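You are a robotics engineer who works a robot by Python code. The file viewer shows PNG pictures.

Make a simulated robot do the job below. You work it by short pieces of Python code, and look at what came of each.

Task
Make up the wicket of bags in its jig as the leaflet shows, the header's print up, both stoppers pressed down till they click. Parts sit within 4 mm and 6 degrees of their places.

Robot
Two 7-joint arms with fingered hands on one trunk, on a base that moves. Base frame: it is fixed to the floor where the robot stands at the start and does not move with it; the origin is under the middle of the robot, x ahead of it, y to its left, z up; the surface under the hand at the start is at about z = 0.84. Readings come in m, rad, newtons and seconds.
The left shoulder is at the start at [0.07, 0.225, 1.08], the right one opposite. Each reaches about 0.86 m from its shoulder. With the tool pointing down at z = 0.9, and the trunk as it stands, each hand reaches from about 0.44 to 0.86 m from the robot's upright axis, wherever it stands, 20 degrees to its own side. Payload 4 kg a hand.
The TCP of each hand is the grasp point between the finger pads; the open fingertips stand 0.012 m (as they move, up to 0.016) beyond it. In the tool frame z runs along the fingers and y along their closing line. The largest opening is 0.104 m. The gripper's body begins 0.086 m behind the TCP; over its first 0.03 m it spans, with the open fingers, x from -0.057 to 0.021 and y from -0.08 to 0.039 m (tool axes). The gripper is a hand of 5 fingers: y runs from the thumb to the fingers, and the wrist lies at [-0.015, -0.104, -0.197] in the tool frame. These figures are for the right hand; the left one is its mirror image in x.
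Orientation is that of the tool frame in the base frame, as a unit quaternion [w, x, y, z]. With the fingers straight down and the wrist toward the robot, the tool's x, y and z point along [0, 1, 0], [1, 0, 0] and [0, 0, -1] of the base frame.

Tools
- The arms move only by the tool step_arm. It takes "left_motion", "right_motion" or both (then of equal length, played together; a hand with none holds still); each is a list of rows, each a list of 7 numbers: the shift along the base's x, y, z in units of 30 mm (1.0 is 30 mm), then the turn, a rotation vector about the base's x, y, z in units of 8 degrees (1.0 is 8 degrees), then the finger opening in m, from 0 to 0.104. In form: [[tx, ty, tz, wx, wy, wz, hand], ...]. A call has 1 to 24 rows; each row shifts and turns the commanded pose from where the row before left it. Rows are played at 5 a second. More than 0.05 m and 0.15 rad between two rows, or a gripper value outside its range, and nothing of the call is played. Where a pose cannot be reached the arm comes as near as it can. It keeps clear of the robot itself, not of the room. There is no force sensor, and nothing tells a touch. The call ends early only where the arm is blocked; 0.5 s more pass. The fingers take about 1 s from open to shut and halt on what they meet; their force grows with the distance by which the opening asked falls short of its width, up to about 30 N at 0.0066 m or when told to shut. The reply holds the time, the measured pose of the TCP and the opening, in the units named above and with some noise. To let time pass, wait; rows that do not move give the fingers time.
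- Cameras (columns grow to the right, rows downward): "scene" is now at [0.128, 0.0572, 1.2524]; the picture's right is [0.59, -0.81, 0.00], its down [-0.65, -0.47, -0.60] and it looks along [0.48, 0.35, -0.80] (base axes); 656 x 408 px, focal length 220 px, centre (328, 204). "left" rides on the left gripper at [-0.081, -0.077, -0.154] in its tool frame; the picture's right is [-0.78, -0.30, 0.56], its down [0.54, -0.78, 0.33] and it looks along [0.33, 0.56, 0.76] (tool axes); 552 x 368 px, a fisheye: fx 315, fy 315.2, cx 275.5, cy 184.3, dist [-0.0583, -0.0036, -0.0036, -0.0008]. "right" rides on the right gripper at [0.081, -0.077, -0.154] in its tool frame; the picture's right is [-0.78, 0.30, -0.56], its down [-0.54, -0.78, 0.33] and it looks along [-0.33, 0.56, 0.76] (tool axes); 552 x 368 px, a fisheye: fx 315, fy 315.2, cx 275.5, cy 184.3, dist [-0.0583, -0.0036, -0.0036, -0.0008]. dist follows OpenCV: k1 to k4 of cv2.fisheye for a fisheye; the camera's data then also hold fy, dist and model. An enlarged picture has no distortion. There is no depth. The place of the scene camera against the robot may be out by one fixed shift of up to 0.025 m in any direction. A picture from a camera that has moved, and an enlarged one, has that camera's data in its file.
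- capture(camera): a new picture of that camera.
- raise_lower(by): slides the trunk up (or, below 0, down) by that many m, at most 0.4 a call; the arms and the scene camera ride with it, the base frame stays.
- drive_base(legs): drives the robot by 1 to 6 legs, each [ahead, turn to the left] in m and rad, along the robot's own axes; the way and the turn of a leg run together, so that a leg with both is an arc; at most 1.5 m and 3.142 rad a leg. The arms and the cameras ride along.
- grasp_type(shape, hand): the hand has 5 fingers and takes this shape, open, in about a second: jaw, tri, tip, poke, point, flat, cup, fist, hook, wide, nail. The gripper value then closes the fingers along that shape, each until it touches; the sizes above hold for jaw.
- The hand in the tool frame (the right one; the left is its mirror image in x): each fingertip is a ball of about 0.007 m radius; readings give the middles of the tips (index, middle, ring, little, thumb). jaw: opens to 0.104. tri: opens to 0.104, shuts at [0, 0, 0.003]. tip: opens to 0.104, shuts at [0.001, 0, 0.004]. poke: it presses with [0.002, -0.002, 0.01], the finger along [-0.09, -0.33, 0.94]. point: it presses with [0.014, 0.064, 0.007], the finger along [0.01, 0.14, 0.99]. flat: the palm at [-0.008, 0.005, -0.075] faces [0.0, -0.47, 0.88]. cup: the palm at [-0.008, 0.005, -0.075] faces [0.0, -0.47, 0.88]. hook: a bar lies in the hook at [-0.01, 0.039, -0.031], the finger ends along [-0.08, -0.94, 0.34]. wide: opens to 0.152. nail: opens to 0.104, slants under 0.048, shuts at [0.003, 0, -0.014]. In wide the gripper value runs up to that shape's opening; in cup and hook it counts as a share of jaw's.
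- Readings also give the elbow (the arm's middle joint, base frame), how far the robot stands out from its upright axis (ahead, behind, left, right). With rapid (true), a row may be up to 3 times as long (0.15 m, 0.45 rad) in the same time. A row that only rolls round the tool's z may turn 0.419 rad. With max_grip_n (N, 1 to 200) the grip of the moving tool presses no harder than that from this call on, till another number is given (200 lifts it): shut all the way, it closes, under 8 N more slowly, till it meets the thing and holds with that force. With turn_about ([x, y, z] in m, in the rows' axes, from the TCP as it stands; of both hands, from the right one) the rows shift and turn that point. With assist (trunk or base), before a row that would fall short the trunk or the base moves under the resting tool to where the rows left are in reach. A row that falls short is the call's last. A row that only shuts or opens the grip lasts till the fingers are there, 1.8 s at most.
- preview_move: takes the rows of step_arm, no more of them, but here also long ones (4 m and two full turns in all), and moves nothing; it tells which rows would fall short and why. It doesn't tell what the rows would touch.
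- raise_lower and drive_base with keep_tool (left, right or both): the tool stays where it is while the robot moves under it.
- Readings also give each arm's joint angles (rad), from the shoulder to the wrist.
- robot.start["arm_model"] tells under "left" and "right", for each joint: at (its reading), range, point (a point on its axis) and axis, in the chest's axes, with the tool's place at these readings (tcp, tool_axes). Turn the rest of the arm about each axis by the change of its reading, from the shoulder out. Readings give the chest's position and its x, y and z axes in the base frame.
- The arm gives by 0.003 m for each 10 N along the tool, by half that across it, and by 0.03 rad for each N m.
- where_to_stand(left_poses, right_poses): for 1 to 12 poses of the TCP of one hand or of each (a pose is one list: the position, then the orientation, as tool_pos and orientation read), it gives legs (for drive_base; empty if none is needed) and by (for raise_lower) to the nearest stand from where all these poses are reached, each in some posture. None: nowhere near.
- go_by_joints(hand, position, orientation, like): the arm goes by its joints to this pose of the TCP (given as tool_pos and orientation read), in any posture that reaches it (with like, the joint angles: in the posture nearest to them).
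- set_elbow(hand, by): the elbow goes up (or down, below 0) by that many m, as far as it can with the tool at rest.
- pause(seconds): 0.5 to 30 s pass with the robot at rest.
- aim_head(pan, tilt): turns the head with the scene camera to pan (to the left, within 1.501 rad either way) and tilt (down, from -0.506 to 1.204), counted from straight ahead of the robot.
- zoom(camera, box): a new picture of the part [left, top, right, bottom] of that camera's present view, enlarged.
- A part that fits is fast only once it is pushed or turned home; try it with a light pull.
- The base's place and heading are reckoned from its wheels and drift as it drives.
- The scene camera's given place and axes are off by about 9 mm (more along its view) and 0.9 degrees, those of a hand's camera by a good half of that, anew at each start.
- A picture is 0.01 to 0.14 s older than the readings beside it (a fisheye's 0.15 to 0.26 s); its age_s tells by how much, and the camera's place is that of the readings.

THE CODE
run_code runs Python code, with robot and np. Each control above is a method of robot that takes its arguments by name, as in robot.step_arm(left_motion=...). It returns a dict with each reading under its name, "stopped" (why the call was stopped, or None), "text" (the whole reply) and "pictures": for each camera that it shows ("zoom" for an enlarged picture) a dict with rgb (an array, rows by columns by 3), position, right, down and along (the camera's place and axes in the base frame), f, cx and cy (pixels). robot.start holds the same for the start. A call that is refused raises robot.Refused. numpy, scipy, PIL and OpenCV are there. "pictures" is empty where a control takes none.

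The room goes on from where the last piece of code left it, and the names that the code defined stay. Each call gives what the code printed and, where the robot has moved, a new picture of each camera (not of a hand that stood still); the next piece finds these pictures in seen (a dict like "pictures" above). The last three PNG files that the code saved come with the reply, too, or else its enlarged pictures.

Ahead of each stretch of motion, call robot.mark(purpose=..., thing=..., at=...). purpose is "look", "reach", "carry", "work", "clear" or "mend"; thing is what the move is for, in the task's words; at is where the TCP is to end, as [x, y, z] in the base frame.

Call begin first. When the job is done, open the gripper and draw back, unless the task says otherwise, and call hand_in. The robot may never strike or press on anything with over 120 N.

Request:
begin()

```text
The code runs in /workdir/runs/start0.
clock: 0.0
left_tool_pos: [0.3985, 0.4626, 1.1661]
left_orientation: [0.0, 0.707, 0.707, 0.0]
left_gripper_width: 0.1037
left_shape: jaw
left_fingertips: [[-0.0055, 0.0572, 0.003], [0.0112, 0.0584, 0.0049], [0.0275, 0.0597, -0.0001], [0.0432, 0.057, -0.0187], [-0.0003, -0.0595, 0.0021]]
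left_joint angles: [0.176, 1.763, 0.606, 1.752, 1.763, -1.665, 0.288]
left_elbow: [0.0712, 0.547, 1.1551]
right_tool_pos: [0.4394, 0.0397, 1.1668]
right_orientation: [0.0, 0.707, 0.707, 0.001]
right_gripper_width: 0.1036
right_shape: jaw
right_fingertips: [[0.0062, 0.0575, 0.0034], [-0.011, 0.0592, 0.004], [-0.0285, 0.0591, -0.0002], [-0.0434, 0.0565, -0.0193], [0.0, -0.0593, 0.0019]]
right_joint angles: [2.004, 0.134, -1.11, 1.66, 1.381, -2.011, 1.433]
right_elbow: [0.3626, -0.2503, 1.2254]
trunk travel left (down, up): [-0.575, 0.365]
robot x, y, heading: [0.001, 0.0027, 0.0]
stands out: [0.515, 0.27, 0.613, 0.317]
chest position: [0.0009, 0.0012, 1.0794]
chest axes: [[1.0, 0.0, -0.0001], [0.0, 1.0, -0.0002], [0.0001, 0.0002, 1.0]]
head pan, tilt: [0.632, 0.93]
at 0 s; pictures: scene, right, left
```

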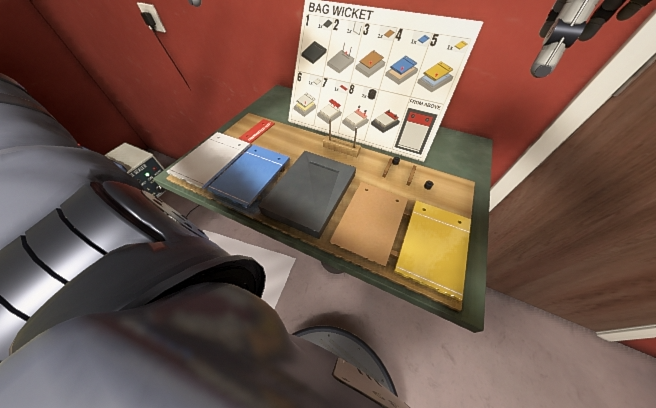

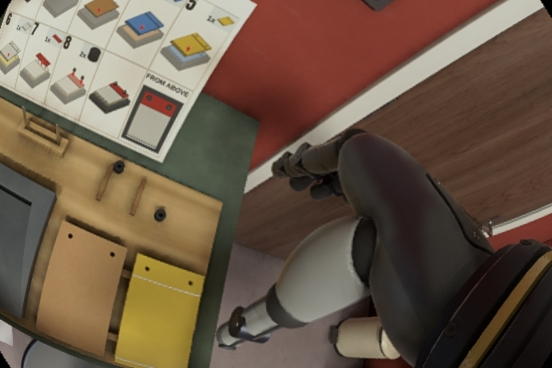

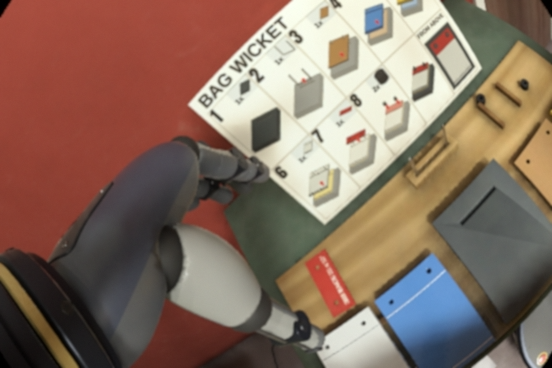

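```python
from PIL import Image
import cv2
def sv(p,name,scale=1):
    im=Image.fromarray(np.asarray(p['rgb']).astype(np.uint8))
    if scale!=1: im=im.resize((int(im.width*scale),int(im.height*scale)),Image.LANCZOS)
    im.save(name)
print(robot.start.keys())
print(robot.start['text'])
Z={}
for n,b in dict(leaf=[280,0,490,165],l1=[295,5,395,80],l2=[385,15,485,100]).items():
    r=robot.zoom(camera='scene',box=b)
    Z[n]=r['pictures']['zoom']
    print({k:(v if k!='rgb' else v.shape) for k,v in Z[n].items()})
```

```text
dict_keys(['stopped', 'text', 'clock', 'left_tool_pos', 'left_orientation', 'left_gripper_width', 'left_shape', 'left_fingertips', 'left_joint angles', 'left_elbow', 'right_tool_pos', 'right_orientation', 'right_gripper_width', 'right_shape', 'right_fingertips', 'right_joint angles', 'right_elbow', 'trunk travel left (down, up)', 'robot x, y, heading', 'stands out', 'chest position', 'chest axes', 'head pan, tilt', 'pictures', 'arm_model'])
clock: 0.0
left_tool_pos: [0.3985, 0.4626, 1.1661]
left_orientation: [0.0, 0.707, 0.707, 0.0]
left_gripper_width: 0.1037
left_shape: jaw
left_fingertips: [[-0.0055, 0.0572, 0.003], [0.0112, 0.0584, 0.0049], [0.0275, 0.0597, -0.0001], [0.0432, 0.057, -0.0187], [-0.0003, -0.0595, 0.0021]]
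left_joint angles: [0.176, 1.763, 0.606, 1.752, 1.763, -1.665, 0.288]
left_elbow: [0.0712, 0.547, 1.1551]
right_tool_pos: [0.4394, 0.0397, 1.1668]
right_orientation: [0.0, 0.707, 0.707, 0.001]
right_gripper_width: 0.1036
right_shape: jaw
right_fingertips: [[0.0062, 0.0575, 0.0034], [-0.011, 0.0592, 0.004], [-0.0285, 0.0591, -0.0002], [-0.0434, 0.0565, -0.0193], [0.0, -0.0593, 0.0019]]
right_joint angles: [2.004, 0.134, -1.11, 1.66, 1.381, -2.011, 1.433]
right_elbow: [0.3626, -0.2503, 1.2254]
trunk travel left (down, up): [-0.575, 0.365]
robot x, y, heading: [0.001, 0.0027, 0.0]
stands out: [0.515, 0.27, 0.613, 0.317]
chest position: [0.0009, 0.0012, 1.0794]
chest axes: [[1.0, 0.0, -0.0001], [0.0, 1.0, -0.0002], [0.0001, 0.0002, 1.0]]
head pan, tilt: [0.632, 0.93]
{'position': array([0.128 , 0.0572, 1.2524]), 'right': array([ 5.911e-01, -8.066e-01,  1.000e-04]), 'down': array([-0.6467, -0.474 , -0.5975]), 'along': array([ 0.482 ,  0.3531, -0.8018]), 'f': 543.0, 'cx': 187.1, 'cy': 504.4, 'age_s': 0.026, 'rgb': (408, 656, 3)}
{'position': array([0.128 , 0.0572, 1.2524]), 'right': array([ 5.911e-01, -8.066e-01,  1.000e-04]), 'down': array([-0.6467, -0.474 , -0.5975]), 'along': array([ 0.482 ,  0.3531, -0.8018]), 'f': 1194.6, 'cx': 235.5, 'cy': 1082.6, 'age_s': 0.026, 'rgb': (408, 656, 3)}
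{'position': array([0.128 , 0.0572, 1.2524]), 'right': array([ 5.911e-01, -8.066e-01,  1.000e-04]), 'down': array([-0.6467, -0.474 , -0.5975]), 'along': array([ 0.482 ,  0.3531, -0.8018]), 'f': 1054.0, 'cx': -185.6, 'cy': 907.2, 'age_s': 0.026, 'rgb': (408, 656, 3)}
at 0 s; pictures: 002_zoom.png, 003_zoom.png, 004_zoom.png
```

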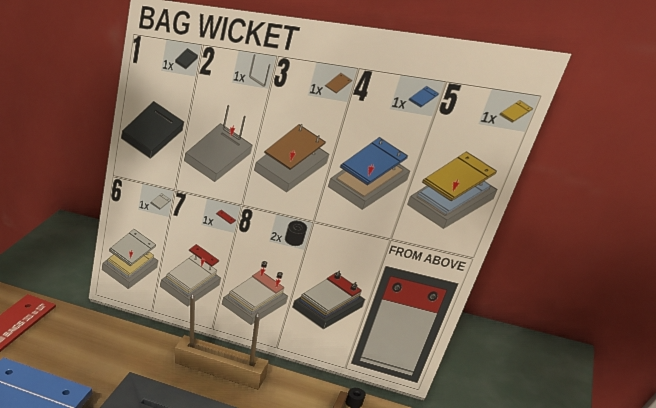

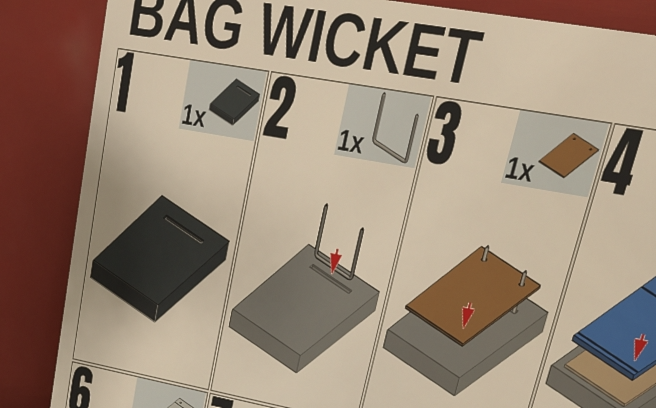

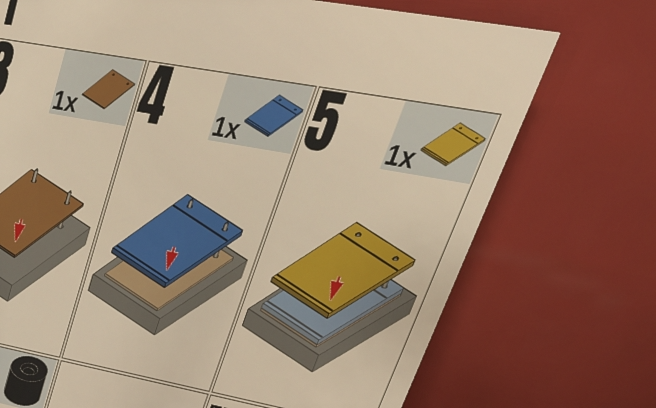

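```python
for n,b in dict(l3=[285,68,385,135],l4=[360,85,450,165],all=[145,100,500,335]).items():
    r=robot.zoom(camera='scene',box=b)
    Z[n]=r['pictures']['zoom']
```

```text
at 0 s; pictures: 005_zoom.png, 006_zoom.png, 007_zoom.png
```

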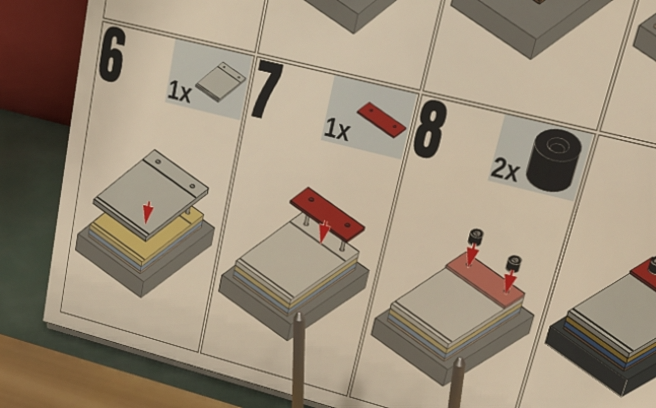

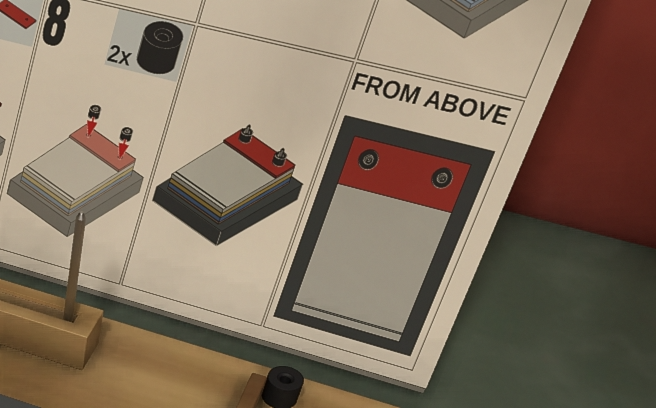

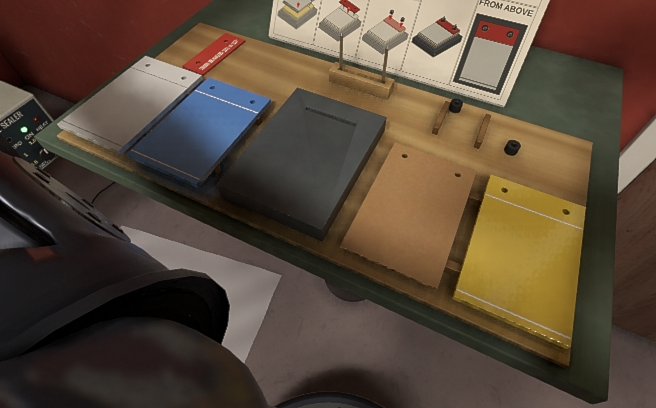

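```python
for n,b in dict(left=[150,110,295,220],jig=[250,100,380,245],right=[325,150,485,320]).items():
    r=robot.zoom(camera='scene',box=b)
    Z[n]=r['pictures']['zoom']
```

```text
at 0 s; pictures: 008_zoom.png, 009_zoom.png, 010_zoom.png
```

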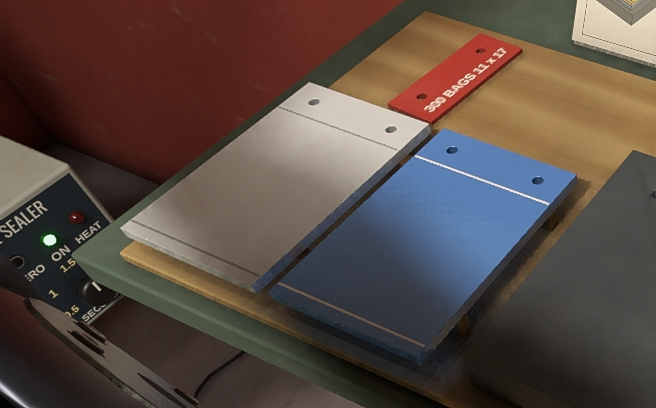

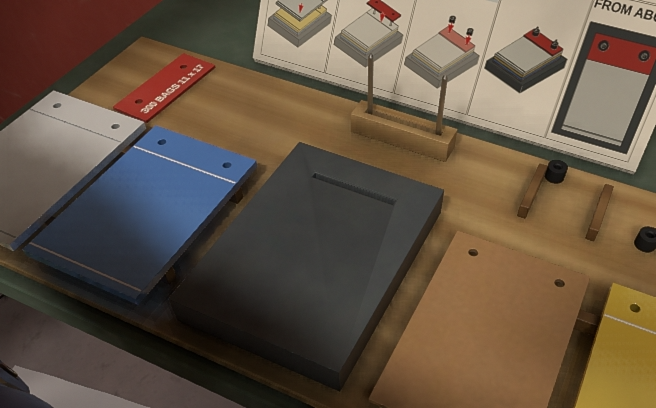

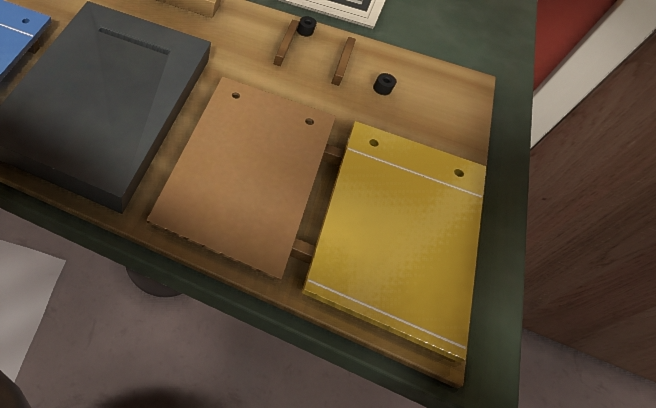

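```python
for n,b in dict(hdr=[225,108,290,152],wick=[305,105,380,180],stop=[375,148,445,198]).items():
    r=robot.zoom(camera='scene',box=b)
    Z[n]=r['pictures']['zoom']
for k,p in robot.start['pictures'].items():
    print(k,{a:(v if a!='rgb' else v.shape) for a,v in p.items()})
print(robot.start['arm_model'])
```

```text
scene {'position': array([0.128 , 0.0572, 1.2524]), 'right': array([ 5.911e-01, -8.066e-01,  1.000e-04]), 'down': array([-0.6467, -0.474 , -0.5975]), 'along': array([ 0.482 ,  0.3531, -0.8018]), 'f': 219.6, 'cx': 328.0, 'cy': 204.0, 'age_s': 0.026, 'rgb': (408, 656, 3)}
right {'position': array([0.3621, 0.1212, 1.32  ]), 'right': array([ 0.2972, -0.7755,  0.557 ]), 'down': array([-0.776 , -0.5361, -0.3323]), 'along': array([ 0.5562, -0.3334, -0.7612]), 'f': 315.0, 'cx': 275.5, 'cy': 184.3, 'fy': 315.2, 'dist': array([-0.0583, -0.0036, -0.0036, -0.0008]), 'model': 'fisheye', 'age_s': 0.18, 'rgb': (368, 552, 3)}
left {'position': array([0.3224, 0.3807, 1.3204]), 'right': array([-0.2965, -0.7764, -0.5562]), 'down': array([-0.7761,  0.5352, -0.3334]), 'along': array([ 0.5566,  0.3328, -0.7613]), 'f': 315.0, 'cx': 275.5, 'cy': 184.3, 'fy': 315.2, 'dist': array([-0.0583, -0.0036, -0.0036, -0.0008]), 'model': 'fisheye', 'age_s': 0.218, 'rgb': (368, 552, 3)}
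{'left': {'at': [0.17698, 1.76208, 0.60493, 1.75266, 1.76296, -1.66452, 0.28868], 'range': [[-1.15192, 2.96706], [-0.40143, 2.56563], [-2.56563, 2.56563], [0.03491, 2.51327], [-2.86234, 2.86234], [-2.00713, 2.00713], [-3.00197, 3.00197]], 'point': [[0.0698, 0.1548, 0.0001], [0.0698, 0.2248, 0.0001], [0.0665, 0.322, 0.0187], [0.073, 0.5466, 0.0758], [0.1449, 0.5373, 0.1464], [0.2937, 0.4774, 0.2833], [0.3268, 0.4774, 0.2394]], 'axis': [[0.0, -1.0, -0.0002], [0.9844, 0.0, 0.1762], [0.0335, -0.9817, -0.1874], [0.7021, 0.1565, -0.6946], [-0.7056, 0.2841, -0.6492], [-0.2281, -0.9584, -0.1715], [-0.6019, 0.0004, 0.7985]], 'slides': [False, False, False, False, False, False, False], 'tcp': [0.3981, 0.4624, 0.0861], 'tool_axes': [[0.0009, 1.0, 0.0002], [1.0, -0.0009, 0.0002], [0.0002, 0.0002, -1.0]]}, 'right': {'at': [2.00451, 0.13526, -1.11073, 1.66033, 1.38056, -2.0101, 1.43326], 'range': [[-1.15192, 2.96706], [-0.40143, 2.56563], [-2.56563, 2.56563], [0.03491, 2.51327], [-2.86234, 2.86234], [-2.00713, 2.00713], [-3.00197, 3.00197]], 'point': [[0.0698, -0.1552, 0.0], [0.0698, -0.2252, 0.0], [0.1589, -0.2386, 0.0413], [0.365, -0.252, 0.1465], [0.3672, -0.1642, 0.1968], [0.3341, 0.0247, 0.2842], [0.3672, 0.0248, 0.2403]], 'axis': [[0.0, -1.0, -0.0002], [0.4203, 0.0002, -0.9074], [0.8991, -0.1349, 0.4164], [-0.4309, -0.4402, 0.7878], [-0.1571, 0.8962, 0.4149], [0.7911, -0.1373, 0.5961], [0.6019, 0.0007, -0.7986]], 'slides': [False, False, False, False, False, False, False], 'tcp': [0.4385, 0.0399, 0.087], 'tool_axes': [[-0.0003, 1.0, 0.0006], [1.0, 0.0003, 0.0001], [0.0001, 0.0006, -1.0]]}}
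at 0 s; pictures: 011_zoom.png, 012_zoom.png, 013_zoom.png
```

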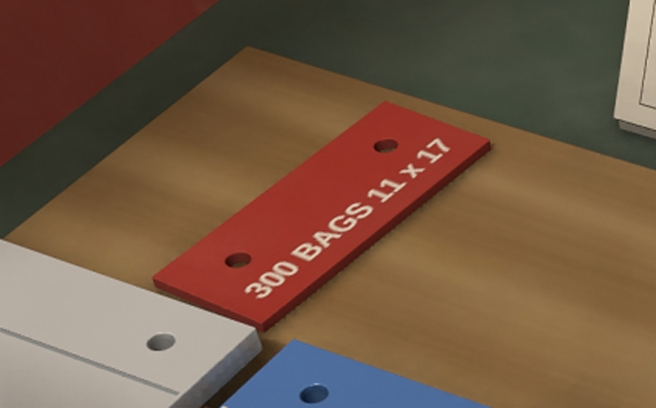

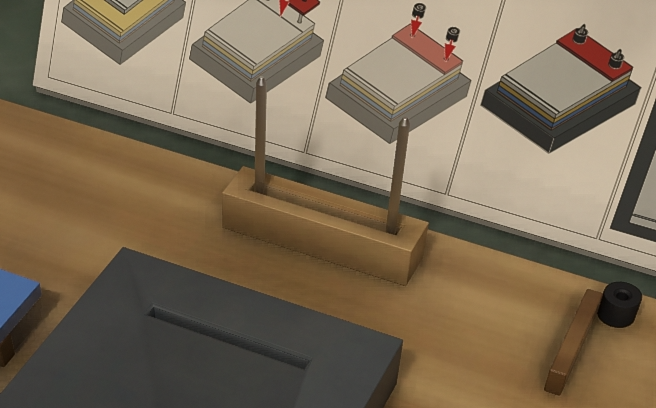

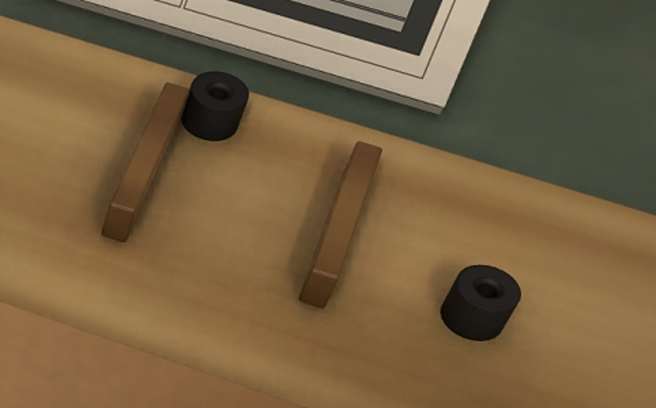

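```python
for n,(c,b) in dict(L1=('left',[380,60,552,260]),L2=('left',[265,210,480,368]),R1=('right',[0,100,230,300])).items():
    r=robot.zoom(camera=c,box=b)
    Z[n]=r['pictures']['zoom']
    print(n,{a:(v if a!='rgb' else v.shape) for a,v in Z[n].items()})
```

```text
L1 {'position': array([0.3224, 0.3807, 1.3204]), 'right': array([-0.2965, -0.7764, -0.5562]), 'down': array([-0.7761,  0.5352, -0.3334]), 'along': array([ 0.5566,  0.3328, -0.7613]), 'f': 461.0, 'cx': -160.5, 'cy': 347.0, 'age_s': 0.218, 'rgb': (552, 552, 3)}
L2 {'position': array([0.3224, 0.3807, 1.3204]), 'right': array([-0.2965, -0.7764, -0.5562]), 'down': array([-0.7761,  0.5352, -0.3334]), 'along': array([ 0.5566,  0.3328, -0.7613]), 'f': 540.0, 'cx': 20.8, 'cy': 15.4, 'age_s': 0.218, 'rgb': (552, 552, 3)}
R1 {'position': array([0.3621, 0.1212, 1.32  ]), 'right': array([ 0.2972, -0.7755,  0.557 ]), 'down': array([-0.776 , -0.5361, -0.3323]), 'along': array([ 0.5562, -0.3334, -0.7612]), 'f': 408.0, 'cx': 611.2, 'cy': 235.5, 'age_s': 0.18, 'rgb': (552, 552, 3)}
at 0 s; pictures: 014_zoom.png, 015_zoom.png, 016_zoom.png
```

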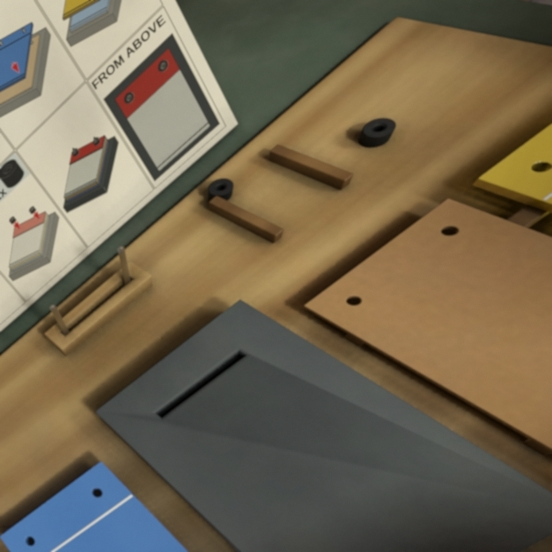

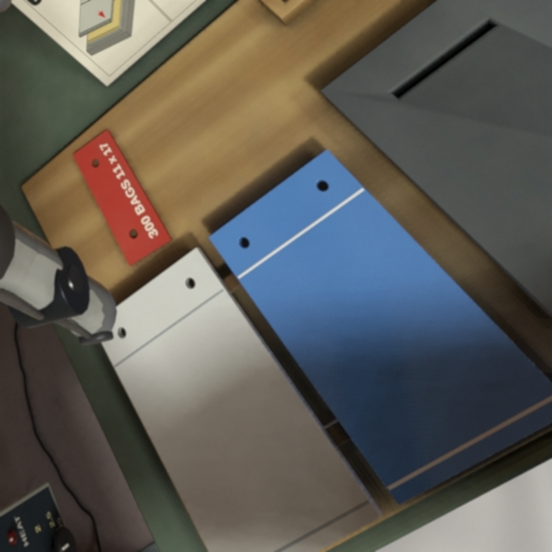

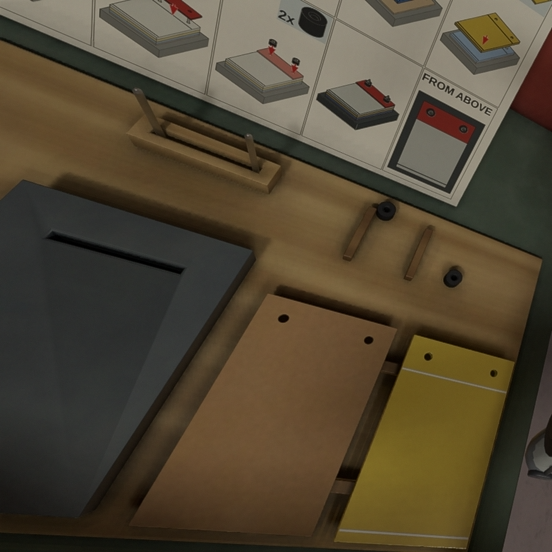

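```python
def ray(p,u,v):
    if p.get('model')=='fisheye':
        K=np.array([[p['f'],0,p['cx']],[0,p['fy'],p['cy']],[0,0,1.]])
        xy=cv2.fisheye.undistortPoints(np.array([[[u,v]]],float),K,np.array(p['dist']))[0,0]
    else: xy=((u-p['cx'])/p['f'],(v-p['cy'])/p['f'])
    d=xy[0]*np.array(p['right'])+xy[1]*np.array(p['down'])+np.array(p['along'])
    return np.array(p['position'],float),d/np.linalg.norm(d)
def onz(p,u,v,z):
    o,d=ray(p,u,v); return o+d*(z-o[2])/d[2]
def proj(p,X):
    d=np.array(X)-p['position']; c=np.array([d@p['right'],d@p['down'],d@p['along']])
    if p.get('model')=='fisheye':
        K=np.array([[p['f'],0,p['cx']],[0,p['fy'],p['cy']],[0,0,1.]])
        return cv2.fisheye.distortPoints(np.array([[c[:2]/c[2]]]),K,np.array(p['dist']))[0,0]
    return np.array([p['cx']+p['f']*c[0]/c[2],p['cy']+p['f']*c[1]/c[2]])
def tri(obs):
    A=np.zeros((3,3));b=np.zeros(3);R=[]
    for p,u,v in obs:
        o,d=ray(p,u,v);M=np.eye(3)-np.outer(d,d);A+=M;b+=M@o;R.append((o,d))
    X=np.linalg.solve(A,b)
    return X,[round(1000*np.linalg.norm(np.cross(X-o,d)),1) for o,d in R]
np.set_printoptions(precision=4,suppress=True,linewidth=150)
F={
'card_hL':[('jig',473,252),('L1',353.5,301),('R1',283.5,318.5)],
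'card_hR':[('jig',559.5,283),('L1',450,231),('R1',368.5,340)],
'yel_hL':[('right',374,143),('L1',541.5,167),('R1',428,356.5)],
'yel_hR':[('right',459,173),('R1',493.5,373.5)],
'jig_TL':[('wick',123,247),('L1',97,411),('R1',23,180)],
'jig_TR':[('wick',403,340),('L1',240,300),('R1',254,249)],
'slot_L':[('wick',152,306),('L1',157,414),('R1',52,231)],
'slot_R':[('wick',313,362),('L1',241,351),('R1',186,268)],
'pinL':[('wick',261,78),('L1',53,307),('R1',137,90)],
'pinR':[('wick',405,119),('L1',121,249),('R1',248,136)],
'st1':[('stop',219,91),('L1',221,187),('R1',387,209)],
'st2':[('stop',487,287),('L1',381,128),('R1',454,275)],
'blue_hL':[('left',451.5,150),('L2',244.5,243)],
'blue_hR':[('left',538,181),('L2',322.5,186)],
'wh_hL':[('left',314,102),('L2',122,333)],
'wh_hR':[('left',391,129.5),('L2',190.5,283.5)],
'hdr_1':[('hdr',237.5,260),('L2',133.5,234)],
'hdr_2':[('hdr',385.5,146),('L2',95.5,163)],
'brdTL':[('hdr',248,46),('L2',21,187)],
'brdTR':[('right',495,76),('L1',396,17),('R1',543,259)],
}
for k,o in F.items():
    print(k,*tri([(Z[a],u,v) for a,u,v in o]))
    if len(o)==3: print('    LR',*tri([(Z[a],u,v) for a,u,v in o[1:]]))
```

```text
card_hL [0.4232 0.182  0.8813] [np.float64(11.4), np.float64(7.3), np.float64(6.4)]
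    LR [0.4208 0.1851 0.8713] [np.float64(2.6), np.float64(2.6)]
card_hR [0.4356 0.1149 0.881 ] [np.float64(11.7), np.float64(6.8), np.float64(6.7)]
    LR [0.4333 0.1181 0.8734] [np.float64(2.7), np.float64(2.7)]
yel_hL [0.4437 0.0607 0.8847] [np.float64(11.9), np.float64(6.4), np.float64(7.0)]
    LR [0.4415 0.0643 0.8788] [np.float64(2.8), np.float64(2.8)]
yel_hR [ 0.4475 -0.0046  0.902 ] [np.float64(7.9), np.float64(7.9)]
jig_TL [0.4333 0.3636 0.894 ] [np.float64(10.3), np.float64(7.4), np.float64(5.8)]
    LR [0.4317 0.3699 0.8805] [np.float64(2.1), np.float64(2.1)]
jig_TR [0.46   0.2323 0.8901] [np.float64(11.5), np.float64(7.6), np.float64(5.6)]
    LR [0.4584 0.2362 0.8794] [np.float64(1.7), np.float64(1.7)]
slot_L [0.4116 0.3292 0.8929] [np.float64(10.3), np.float64(7.6), np.float64(5.3)]
    LR [0.4093 0.3346 0.8795] [np.float64(1.6), np.float64(1.6)]
slot_R [0.426  0.2563 0.8903] [np.float64(12.0), np.float64(7.9), np.float64(6.0)]
    LR [0.4235 0.2608 0.8793] [np.float64(1.9), np.float64(1.9)]
pinL [0.5111 0.3448 0.9441] [np.float64(12.2), np.float64(8.6), np.float64(6.6)]
    LR [0.5118 0.3516 0.93  ] [np.float64(2.2), np.float64(2.2)]
pinR [0.5241 0.2785 0.9424] [np.float64(12.9), np.float64(8.6), np.float64(7.1)]
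    LR [0.5244 0.2839 0.9299] [np.float64(2.6), np.float64(2.6)]
st1 [0.558  0.1737 0.8754] [np.float64(12.0), np.float64(7.0), np.float64(7.1)]
    LR [0.5577 0.1772 0.866 ] [np.float64(2.9), np.float64(2.9)]
st2 [0.5289 0.0788 0.8761] [np.float64(11.9), np.float64(6.0), np.float64(6.5)]
    LR [0.5269 0.0829 0.8714] [np.float64(1.6), np.float64(1.6)]
blue_hL [0.3687 0.467  0.8896] [np.float64(6.8), np.float64(6.8)]
blue_hR [0.3826 0.4016 0.8855] [np.float64(7.7), np.float64(7.7)]
wh_hL [0.3449 0.5786 0.895 ] [np.float64(5.6), np.float64(5.6)]
wh_hR [0.3582 0.5151 0.8915] [np.float64(6.5), np.float64(6.5)]
hdr_1 [0.4075 0.5473 0.8752] [np.float64(6.9), np.float64(6.9)]
hdr_2 [0.4745 0.5549 0.8745] [np.float64(7.7), np.float64(7.7)]
brdTL [0.4881 0.6348 0.8744] [np.float64(7.7), np.float64(7.7)]
brdTR [ 0.6126 -0.0061  0.8613] [np.float64(11.2), np.float64(5.8), np.float64(7.7)]
    LR [ 0.6121 -0.0035  0.855 ] [np.float64(3.7), np.float64(3.7)]
at 0 s; pictures: none, as the robot has not moved
```

```python
import time, pickle
def zoom(c,b):
    return robot.zoom(camera=c,box=[int(round(x)) for x in b])['pictures']['zoom']
def mosaic(c,box,nx,ny,f=None):
    xs=np.linspace(box[0],box[2],nx+1);ys=np.linspace(box[1],box[3],ny+1)
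    W,H=(656,408) if c=='scene' else (552,368)
    T=[]
    for j in range(ny):
        for i in range(nx):
            T.append(zoom(c,[max(0,xs[i]-3),max(0,ys[j]-3),min(W,xs[i+1]+3),min(H,ys[j+1]+3)]))
    if f is None: f=float(np.median([t['f'] for t in T]))
    ext=np.array([[(-t['cx'])/t['f'],(-t['cy'])/t['f'],(t['rgb'].shape[1]-1-t['cx'])/t['f'],(t['rgb'].shape[0]-1-t['cy'])/t['f']] for t in T])
    x0,y0=ext[:,0].min(),ext[:,1].min();x1,y1=ext[:,2].max(),ext[:,3].max()
    w,h=int((x1-x0)*f),int((y1-y0)*f);cx,cy=-x0*f,-y0*f
    acc=np.zeros((h,w,3),np.float32);wt=np.zeros((h,w),np.float32)
    for t in T:
        s=f/t['f'];M=np.array([[s,0,cx-s*t['cx']],[0,s,cy-s*t['cy']]])
        hh,ww=t['rgb'].shape[:2]
        wy=np.minimum(np.arange(hh),np.arange(hh)[::-1])[:,None];wx=np.minimum(np.arange(ww),np.arange(ww)[::-1])[None,:]
        m=(np.minimum(wy,wx).astype(np.float32))**2
        m=cv2.warpAffine(m,M,(w,h))
        acc+=cv2.warpAffine(t['rgb'].astype(np.float32),M,(w,h),flags=cv2.INTER_CUBIC,borderMode=cv2.BORDER_REPLICATE)*m[...,None];wt+=m
    p={k:T[0][k] for k in('position','right','down','along')}
    for k in p: p[k]=np.mean([t[k] for t in T],0)
    p.update(f=f,cx=cx,cy=cy,rgb=np.clip(acc/np.maximum(wt,1e-6)[...,None],0,255).astype(np.uint8))
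    return p
t0=time.time()
M={}
M['s0']=mosaic('scene',[145,100,495,330],3,3,f=1100)
print(time.time()-t0,M['s0']['rgb'].shape)
M['l0']=mosaic('left',[265,30,552,368],3,3,f=900)
M['r0']=mosaic('right',[0,95,240,368],3,3,f=900)
for k in M: sv(M[k],k+'.png'); print(k,M[k]['rgb'].shape)
print(time.time()-t0)
```

```text
8.78553032875061 (1181, 1834, 3)
s0 (1181, 1834, 3)
l0 (2911, 2015, 3)
r0 (2451, 1864, 3)
50.03353953361511
at 0 s; pictures: s0.png
```

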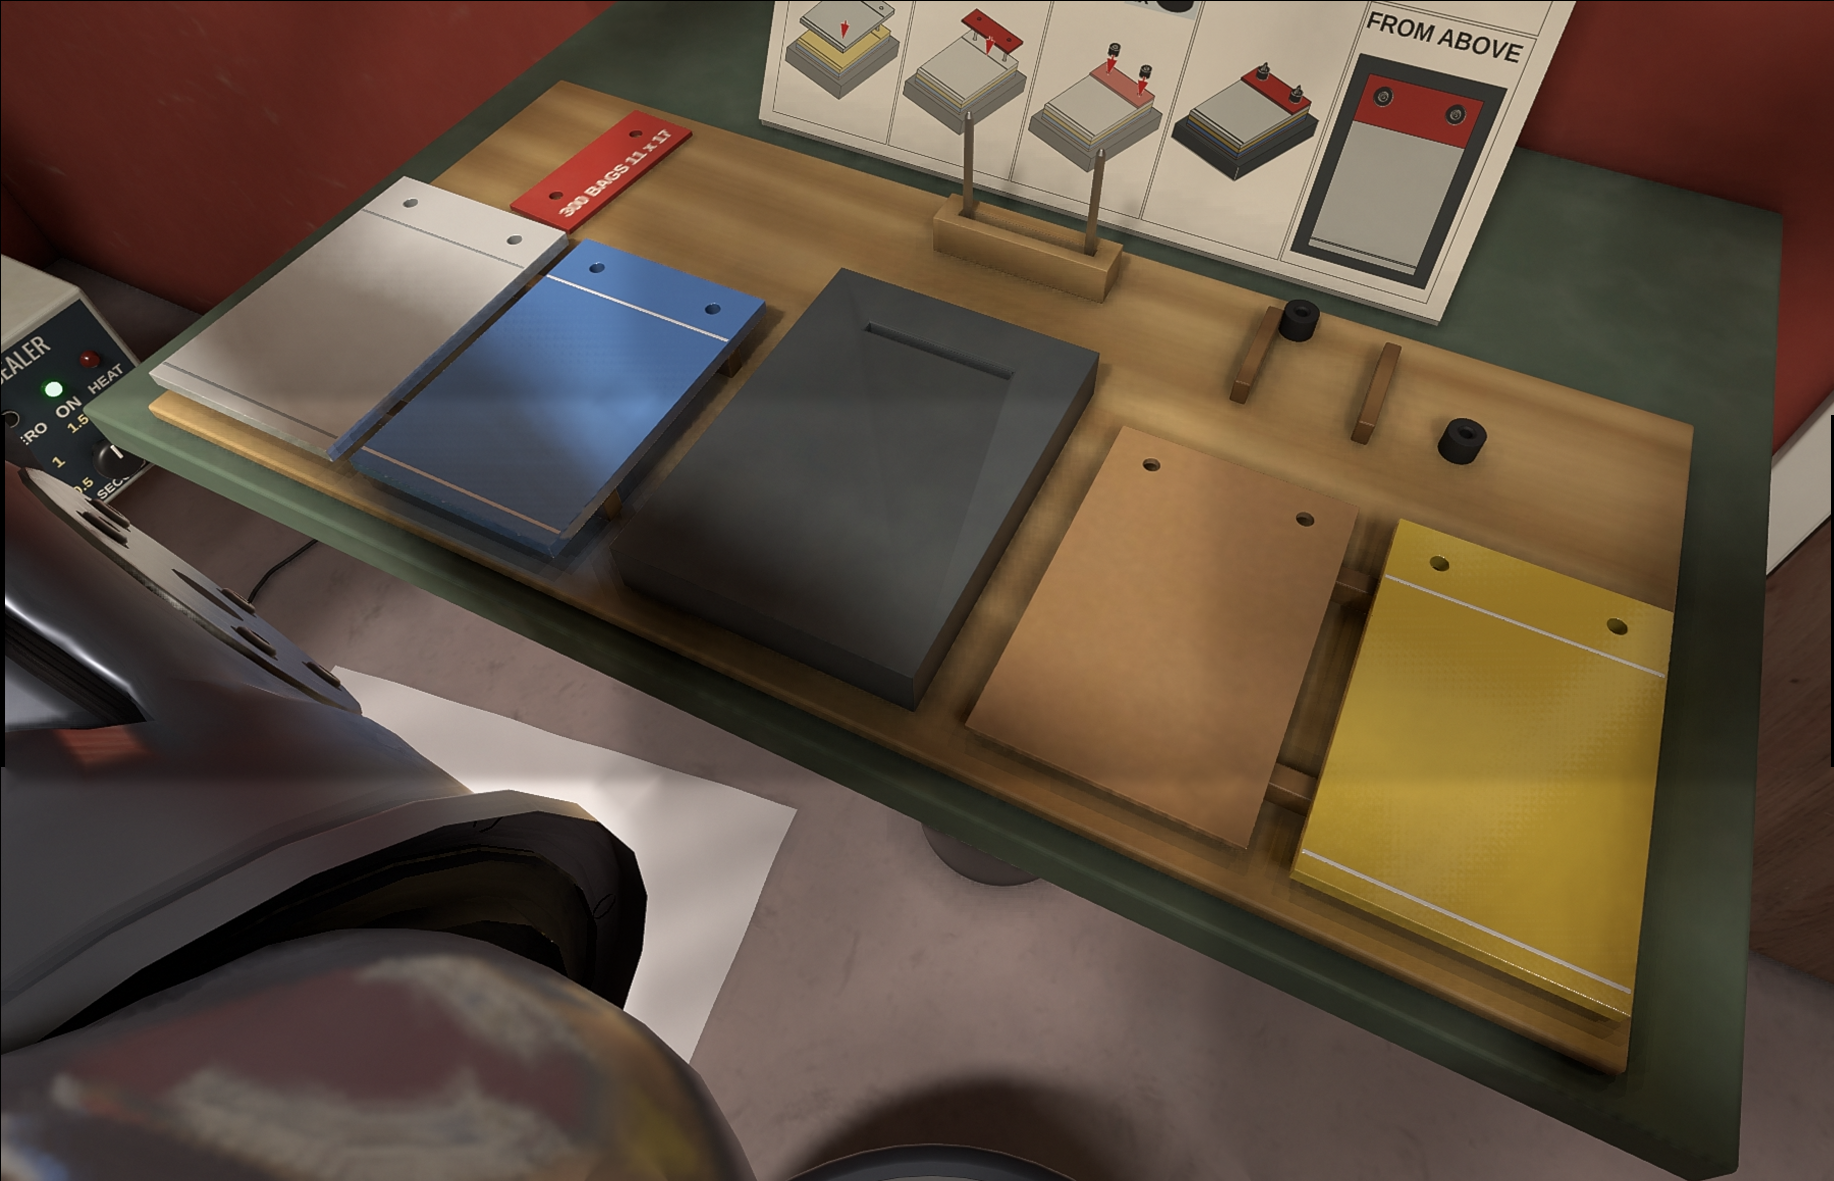

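```python
from scipy.spatial.transform import Rotation as Rot
from scipy.optimize import least_squares
TH=np.radians(11.0)
def axes(th): return np.array([np.cos(th),np.sin(th),0]),np.array([-np.sin(th),np.cos(th),0])
def top(p,ctr,w,h,res=0.0005,th=None):
    # virtual camera at the same place looking straight down; picture up = far side of the board
    a,l=axes(TH if th is None else th)
    q=dict(position=np.array(p['position']),right=-l,down=-a,along=np.array([0,0,-1.]))
    H=q['position'][2]-ctr[2];q['f']=H/res
    W_,H_=int(w/res),int(h/res);d=np.array(ctr)-q['position']
    q['cx']=W_/2-(d@q['right'])/res;q['cy']=H_/2-(d@q['down'])/res
    Kq=np.array([[q['f'],0,q['cx']],[0,q['f'],q['cy']],[0,0,1]]);Kp=np.array([[p['f'],0,p['cx']],[0,p['f'],p['cy']],[0,0,1]])
    Rq=np.array([q['right'],q['down'],q['along']]);Rp=np.array([p['right'],p['down'],p['along']])
    Hm=Kp@Rp@Rq.T@np.linalg.inv(Kq)
    q['rgb']=cv2.warpPerspective(p['rgb'],Hm,(W_,H_),flags=cv2.INTER_CUBIC|cv2.WARP_INVERSE_MAP)
    return q
def gam(p,g=0.7):
    q=dict(p);q['rgb']=(255*(p['rgb']/255.)**g).astype(np.uint8);return q
T={}
for k in ('s0','l0','r0'):
    T[k]=top(M[k],[0.40,0.29,0.875],0.76,0.40);sv(gam(T[k]),'t_'+k+'.png')
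```

```text
at 0 s; pictures: t_s0.png, t_l0.png, t_r0.png
```

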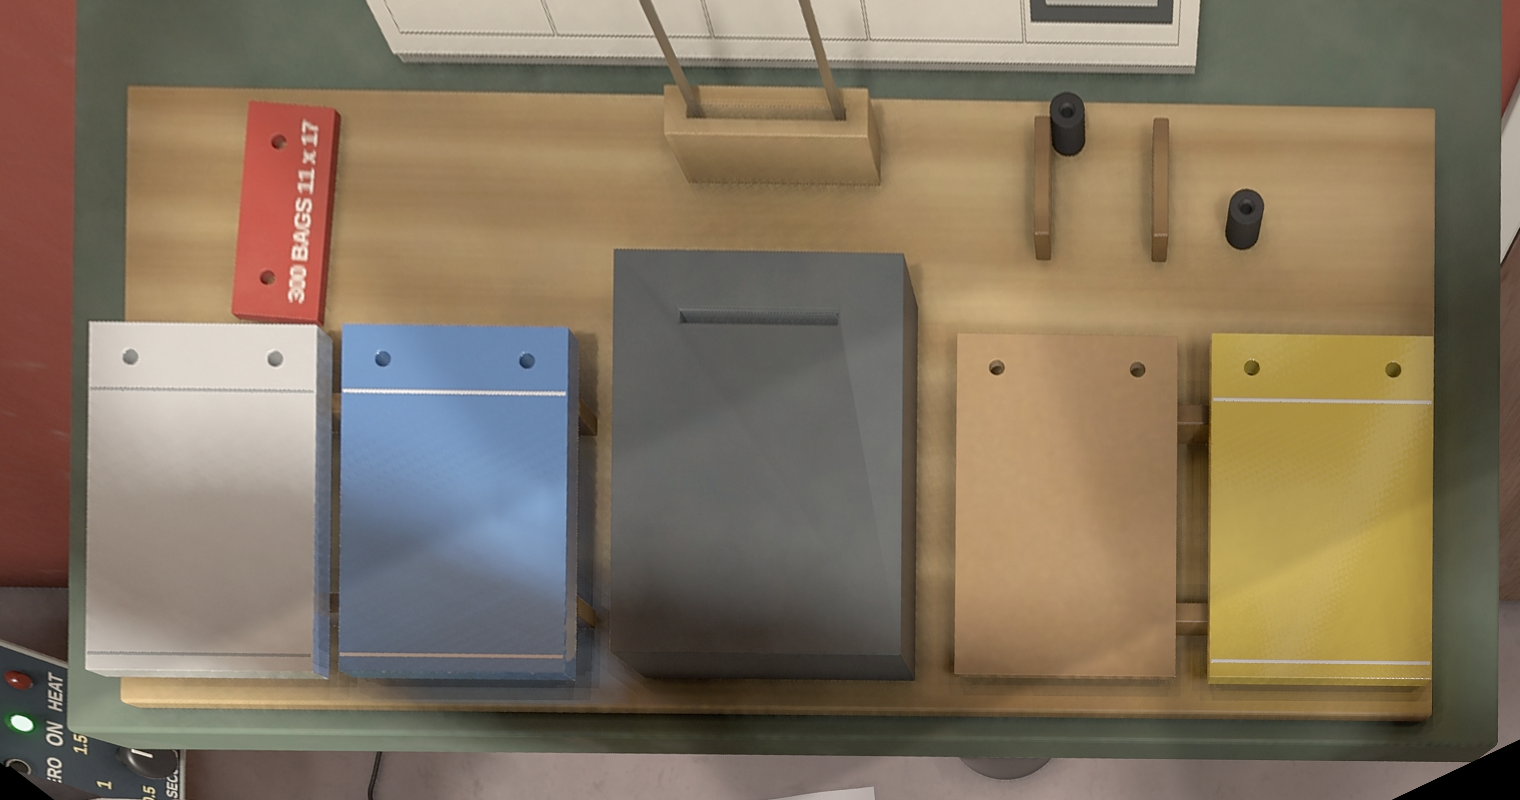

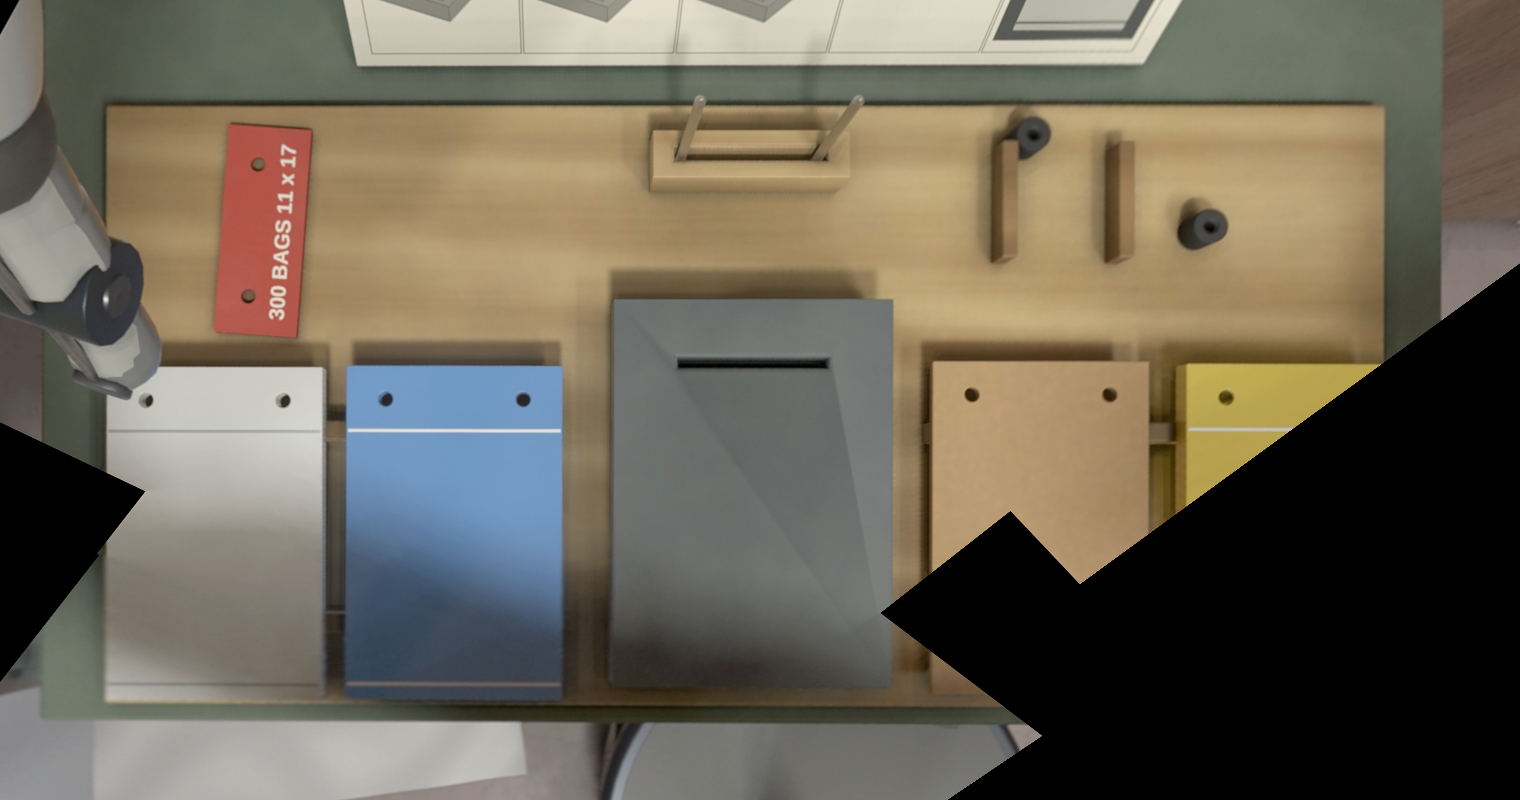

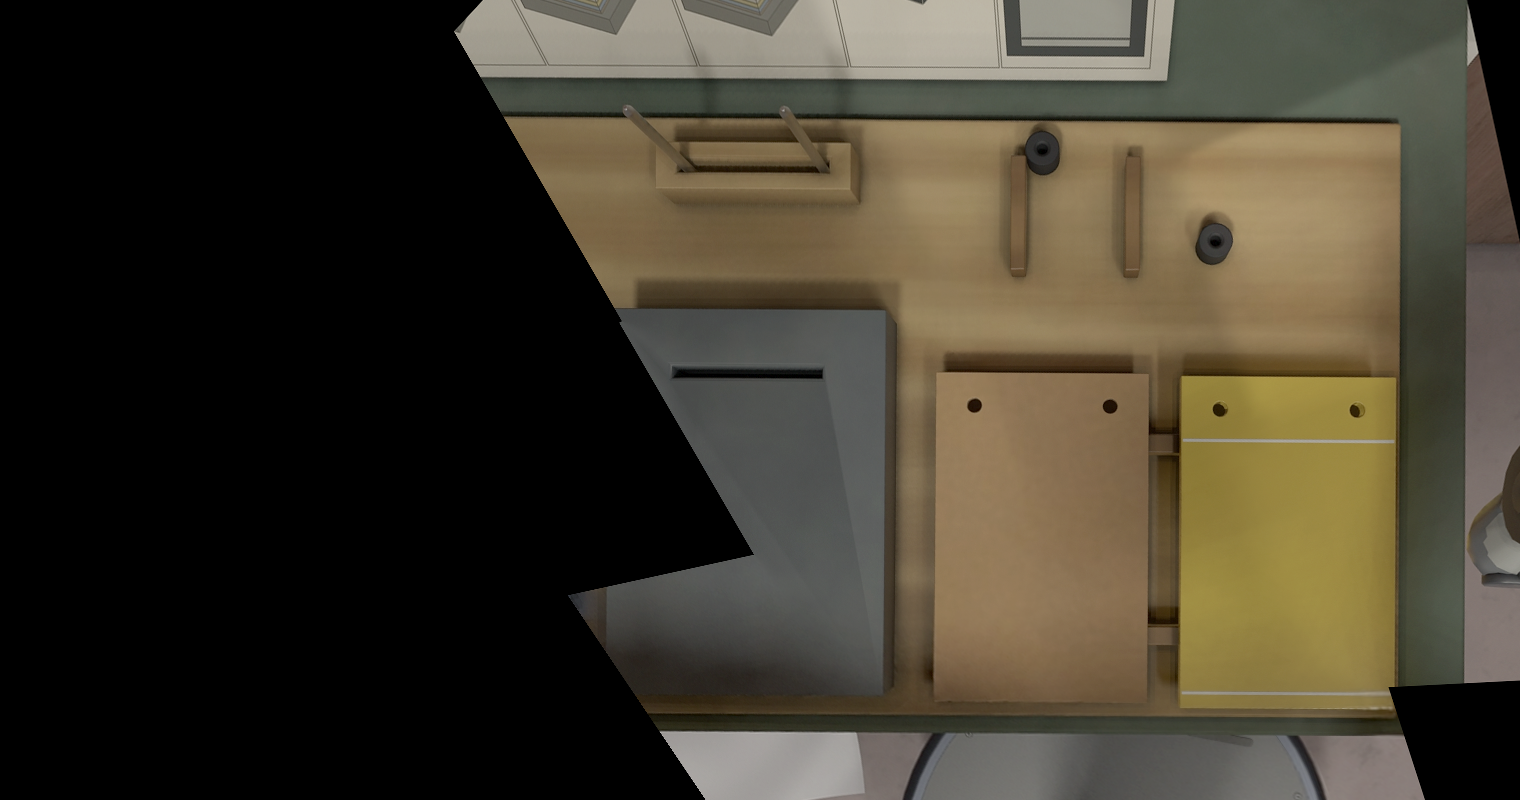

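```python
from scipy.ndimage import map_coordinates, gaussian_filter
from scipy.optimize import minimize
def samp(img,x,y): return np.stack([map_coordinates(img[...,c],[y,x],order=1,mode='nearest') for c in range(3)],-1)
def fitcircle(p,u,v,r,sr=3,a0=0,a1=360,rr=(0.85,1.15)):
    R=int(r*2+sr+6);x0,y0=max(0,int(u)-R),max(0,int(v)-R)
    img=np.sqrt(p['rgb'][y0:y0+2*R,x0:x0+2*R].astype(float));img=gaussian_filter(img,(0.7,0.7,0))
    t=np.radians(np.linspace(a0,a1,60,endpoint=False));c,s=np.cos(t),np.sin(t)
    def sc(x):
        a=samp(img,x[0]+(x[2]+1)*c,x[1]+(x[2]+1)*s);b=samp(img,x[0]+(x[2]-1)*c,x[1]+(x[2]-1)*s)
        return -np.mean(np.linalg.norm(a-b,axis=1)**0.6)
    best=min(((sc([u-x0+i,v-y0+j,r*k]),i,j,k) for i in np.linspace(-sr,sr,7) for j in np.linspace(-sr,sr,7) for k in (rr[0]*.5+.5,1,rr[1]*.5+.5)))
    x=[u-x0+best[1],v-y0+best[2],r*best[3]]
    o=minimize(sc,x,method='Nelder-Mead',options=dict(initial_simplex=np.array([x]*4)+np.vstack([np.zeros(3),np.eye(3)*.6]),xatol=.02,fatol=1e-4)).x
    return o[0]+x0,o[1]+y0,o[2]
def fitline(p,A,B,sr=3,n=40,t0=0.08,t1=0.92):
    A=np.array(A,float);B=np.array(B,float);d=(B-A)/np.linalg.norm(B-A);nn=np.array([-d[1],d[0]])
    if '_g' not in p: p['_g']=gaussian_filter(np.sqrt(p['rgb'].astype(np.float32)),(0.8,0.8,0))
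    img=p['_g'];t=np.linspace(t0,t1,n)
    def sc(x):
        P=A+np.outer(t,B-A)+np.outer(x[0]*(1-t)+x[1]*t,nn)
        a=samp(img,*(P+nn).T);b=samp(img,*(P-nn).T)
        return -np.mean(np.linalg.norm(a-b,axis=1)**0.6)
    g=np.linspace(-sr,sr,9);x=min(((sc([i,j]),i,j) for i in g for j in g))[1:]
    x=np.array(x);o=minimize(sc,x,method='Nelder-Mead',options=dict(initial_simplex=[x,x+[.5,0],x+[0,.5]],xatol=.02,fatol=1e-4)).x
    return A+o[0]*nn,B+o[1]*nn
def isect(l1,l2):
    h=lambda l:np.cross([*l[0],1],[*l[1],1]);x=np.cross(h(l1),h(l2));return x[:2]/x[2]
def fitquad(p,C,sr=2.5):
    L=[fitline(p,C[i],C[(i+1)%4],sr) for i in range(4)]
    return [isect(L[i-1],L[i]) for i in range(4)]
for k,c in (('s0','scene'),('l0','left'),('r0','right')):
    M[k]['cam']=c;M[k]['R0']=np.array([M[k]['right'],M[k]['down'],M[k]['along']]);T[k]['cam']=c;T[k]['R0']=M[k]['R0']
OBS=[]  # name, picture, u, v, sigma(px)
H0={'s0':dict(wL=(130,357),wR=(275.5,358.5),bL=(382.5,358.5),bR=(526.5,360.5),cL=(996.5,367.5),cR=(1137.5,369.5),yL=(1252,367.5),yR=(1393.5,369.5),hN=(267,277.5),hF=(278.5,142)),
'l0':dict(wL=(146,400.5),wR=(283,400.5),bL=(385.5,399.5),bR=(523,399.5),cL=(972,395),cR=(1109.5,395),yL=(1226,397.5),hN=(248.5,296),hF=(258,164)),
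'r0':dict(cL=(974.5,405.5),cR=(1110,406.5),yL=(1220,409.5),yR=(1357,410.5))}
for k in H0:
    for n,(u,v) in H0[k].items():
        a=fitcircle(T[k],u,v,7.5,1.5);print(k,n,np.round(a,1));OBS.append((n,T[k],a[0],a[1],0.6))
Q0={'s0':dict(jig=[(614,249),(904,253.5),(900,655),(610,650)],c=[(957,334),(1178,336.5),(1175,677),(954,674)],y=[(1212,333),(1434,336),(1431,679),(1208,675)],b=[(343,324),(568,327),(564,672),(339,669)],w=[(89,321),(317,324),(312,671),(85,668)],h=[(249,100),(335,107),(319,321),(232,314)],brd=[(128,86),(1435,109),(1432,717),(121,703)]),
'l0':dict(jig=[(613,299),(893,299),(892,687),(610,686)],b=[(348,365),(562,366),(562,698),(346,698)],w=[(107,367),(324,367),(323,698),(106,698)],h=[(231,123),(312,129),(296,338),(215,332)]),
'r0':dict(c=[(936,372),(1149,374),(1147,702),(934,700)],y=[(1182,376),(1396,378),(1394,709),(1180,707)])}
for k in Q0:
    for n,C in Q0[k].items():
        a=fitquad(T[k],C,2);print(k,n,np.round(a,1).tolist())
        for i in range(4): OBS.append((n+str(i),T[k],a[i][0],a[i][1],1.0))
man={'s0':dict(sl0=(679.5,309),sl1=(838.5,311),sl2=(838.5,325),sl3=(679.5,323),st1=(1067,110),st2=(1246,207),jigb1=(917,304),jigb2=(915,680)),
'l0':dict(sl0=(677,356),sl1=(831,356),sl2=(831,368.5),sl3=(677,368.5),st1=(1033.5,134),st2=(1210,226.5),pL=(700,100),pR=(859,100),brd0=(107,105),brd1=(1384,107)),
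'r0':dict(sl0=(671,366),sl1=(823,367),sl2=(823,379.5),sl3=(671,378.5),st1=(1042,148.5),st2=(1215,241),pL=(626,108),pR=(783.5,110),jig1=(886,310),jig2=(883,695),brd1=(1400,124),jigb1=(897,323))}
for k in man:
    for n,(u,v) in man[k].items(): OBS.append((n,T[k],u,v,1.3))
OBS+=[('pL',M['s0'],969,113,1.5),('pR',M['s0'],1101,151,1.5)]
```

```text
s0 wL [130.1 356.6   7.6]
s0 wR [274.7 358.5   7.7]
s0 bL [382.5 358.6   7.6]
s0 bR [526.6 360.6   7.6]
s0 cL [996.4 367.1   7.6]
s0 cR [1137.3  369.2    7.7]
s0 yL [1251.4  367.5    7.7]
s0 yR [1392.7  369.5    7.7]
s0 hN [266.9 277.1   7.2]
s0 hF [278.2 141.4   7.3]
l0 wL [145.5 400.    7. ]
l0 wR [282.6 400.1   7.1]
l0 bL [386.5 399.5   5.8]
l0 bR [522.8 399.5   6.6]
l0 cL [971.4 394.4   6.8]
l0 cR [1109.3  394.4    6.8]
l0 yL [1225.7  397.3    7. ]
l0 hN [247.9 295.9   7.1]
l0 hF [257.5 164.    7.1]
r0 cL [974.1 405.1   7. ]
r0 cR [1109.6  406.     7.1]
r0 yL [1218.4  409.8    6.2]
r0 yR [1357.   409.8    7.6]
s0 jig [[613.2, 248.4], [903.0, 252.5], [900.2, 654.9], [609.2, 650.2]]
s0 c [[956.8, 332.8], [1177.4, 337.5], [1174.7, 676.4], [953.9, 673.9]]
s0 y [[1210.8, 332.7], [1433.3, 335.9], [1431.4, 679.4], [1208.6, 676.7]]
s0 b [[341.6, 323.3], [567.7, 326.3], [564.5, 672.7], [337.7, 669.4]]
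s0 w [[88.6, 321.0], [316.7, 324.3], [312.7, 670.0], [84.7, 670.0]]
s0 h [[248.5, 100.2], [334.7, 107.5], [317.0, 320.4], [230.7, 312.8]]
s0 brd [[127.1, 85.8], [1434.8, 108.0], [1431.1, 715.8], [120.5, 702.3]]
l0 jig [[614.3, 299.0], [893.2, 299.0], [891.5, 687.0], [610.8, 687.0]]
l0 b [[346.2, 365.0], [562.0, 365.0], [562.0, 700.2], [344.4, 698.5]]
l0 w [[106.3, 366.0], [326.1, 366.0], [324.4, 703.0], [104.5, 703.0]]
l0 h [[228.7, 121.2], [310.7, 127.1], [295.6, 337.1], [213.2, 331.1]]
r0 c [[936.3, 371.6], [1148.3, 373.2], [1146.6, 702.4], [933.0, 700.7]]
r0 y [[1179.0, 375.4], [1395.5, 377.2], [1393.8, 709.3], [1179.0, 707.6]]
at 0 s; pictures: none, as the robot has not moved
```

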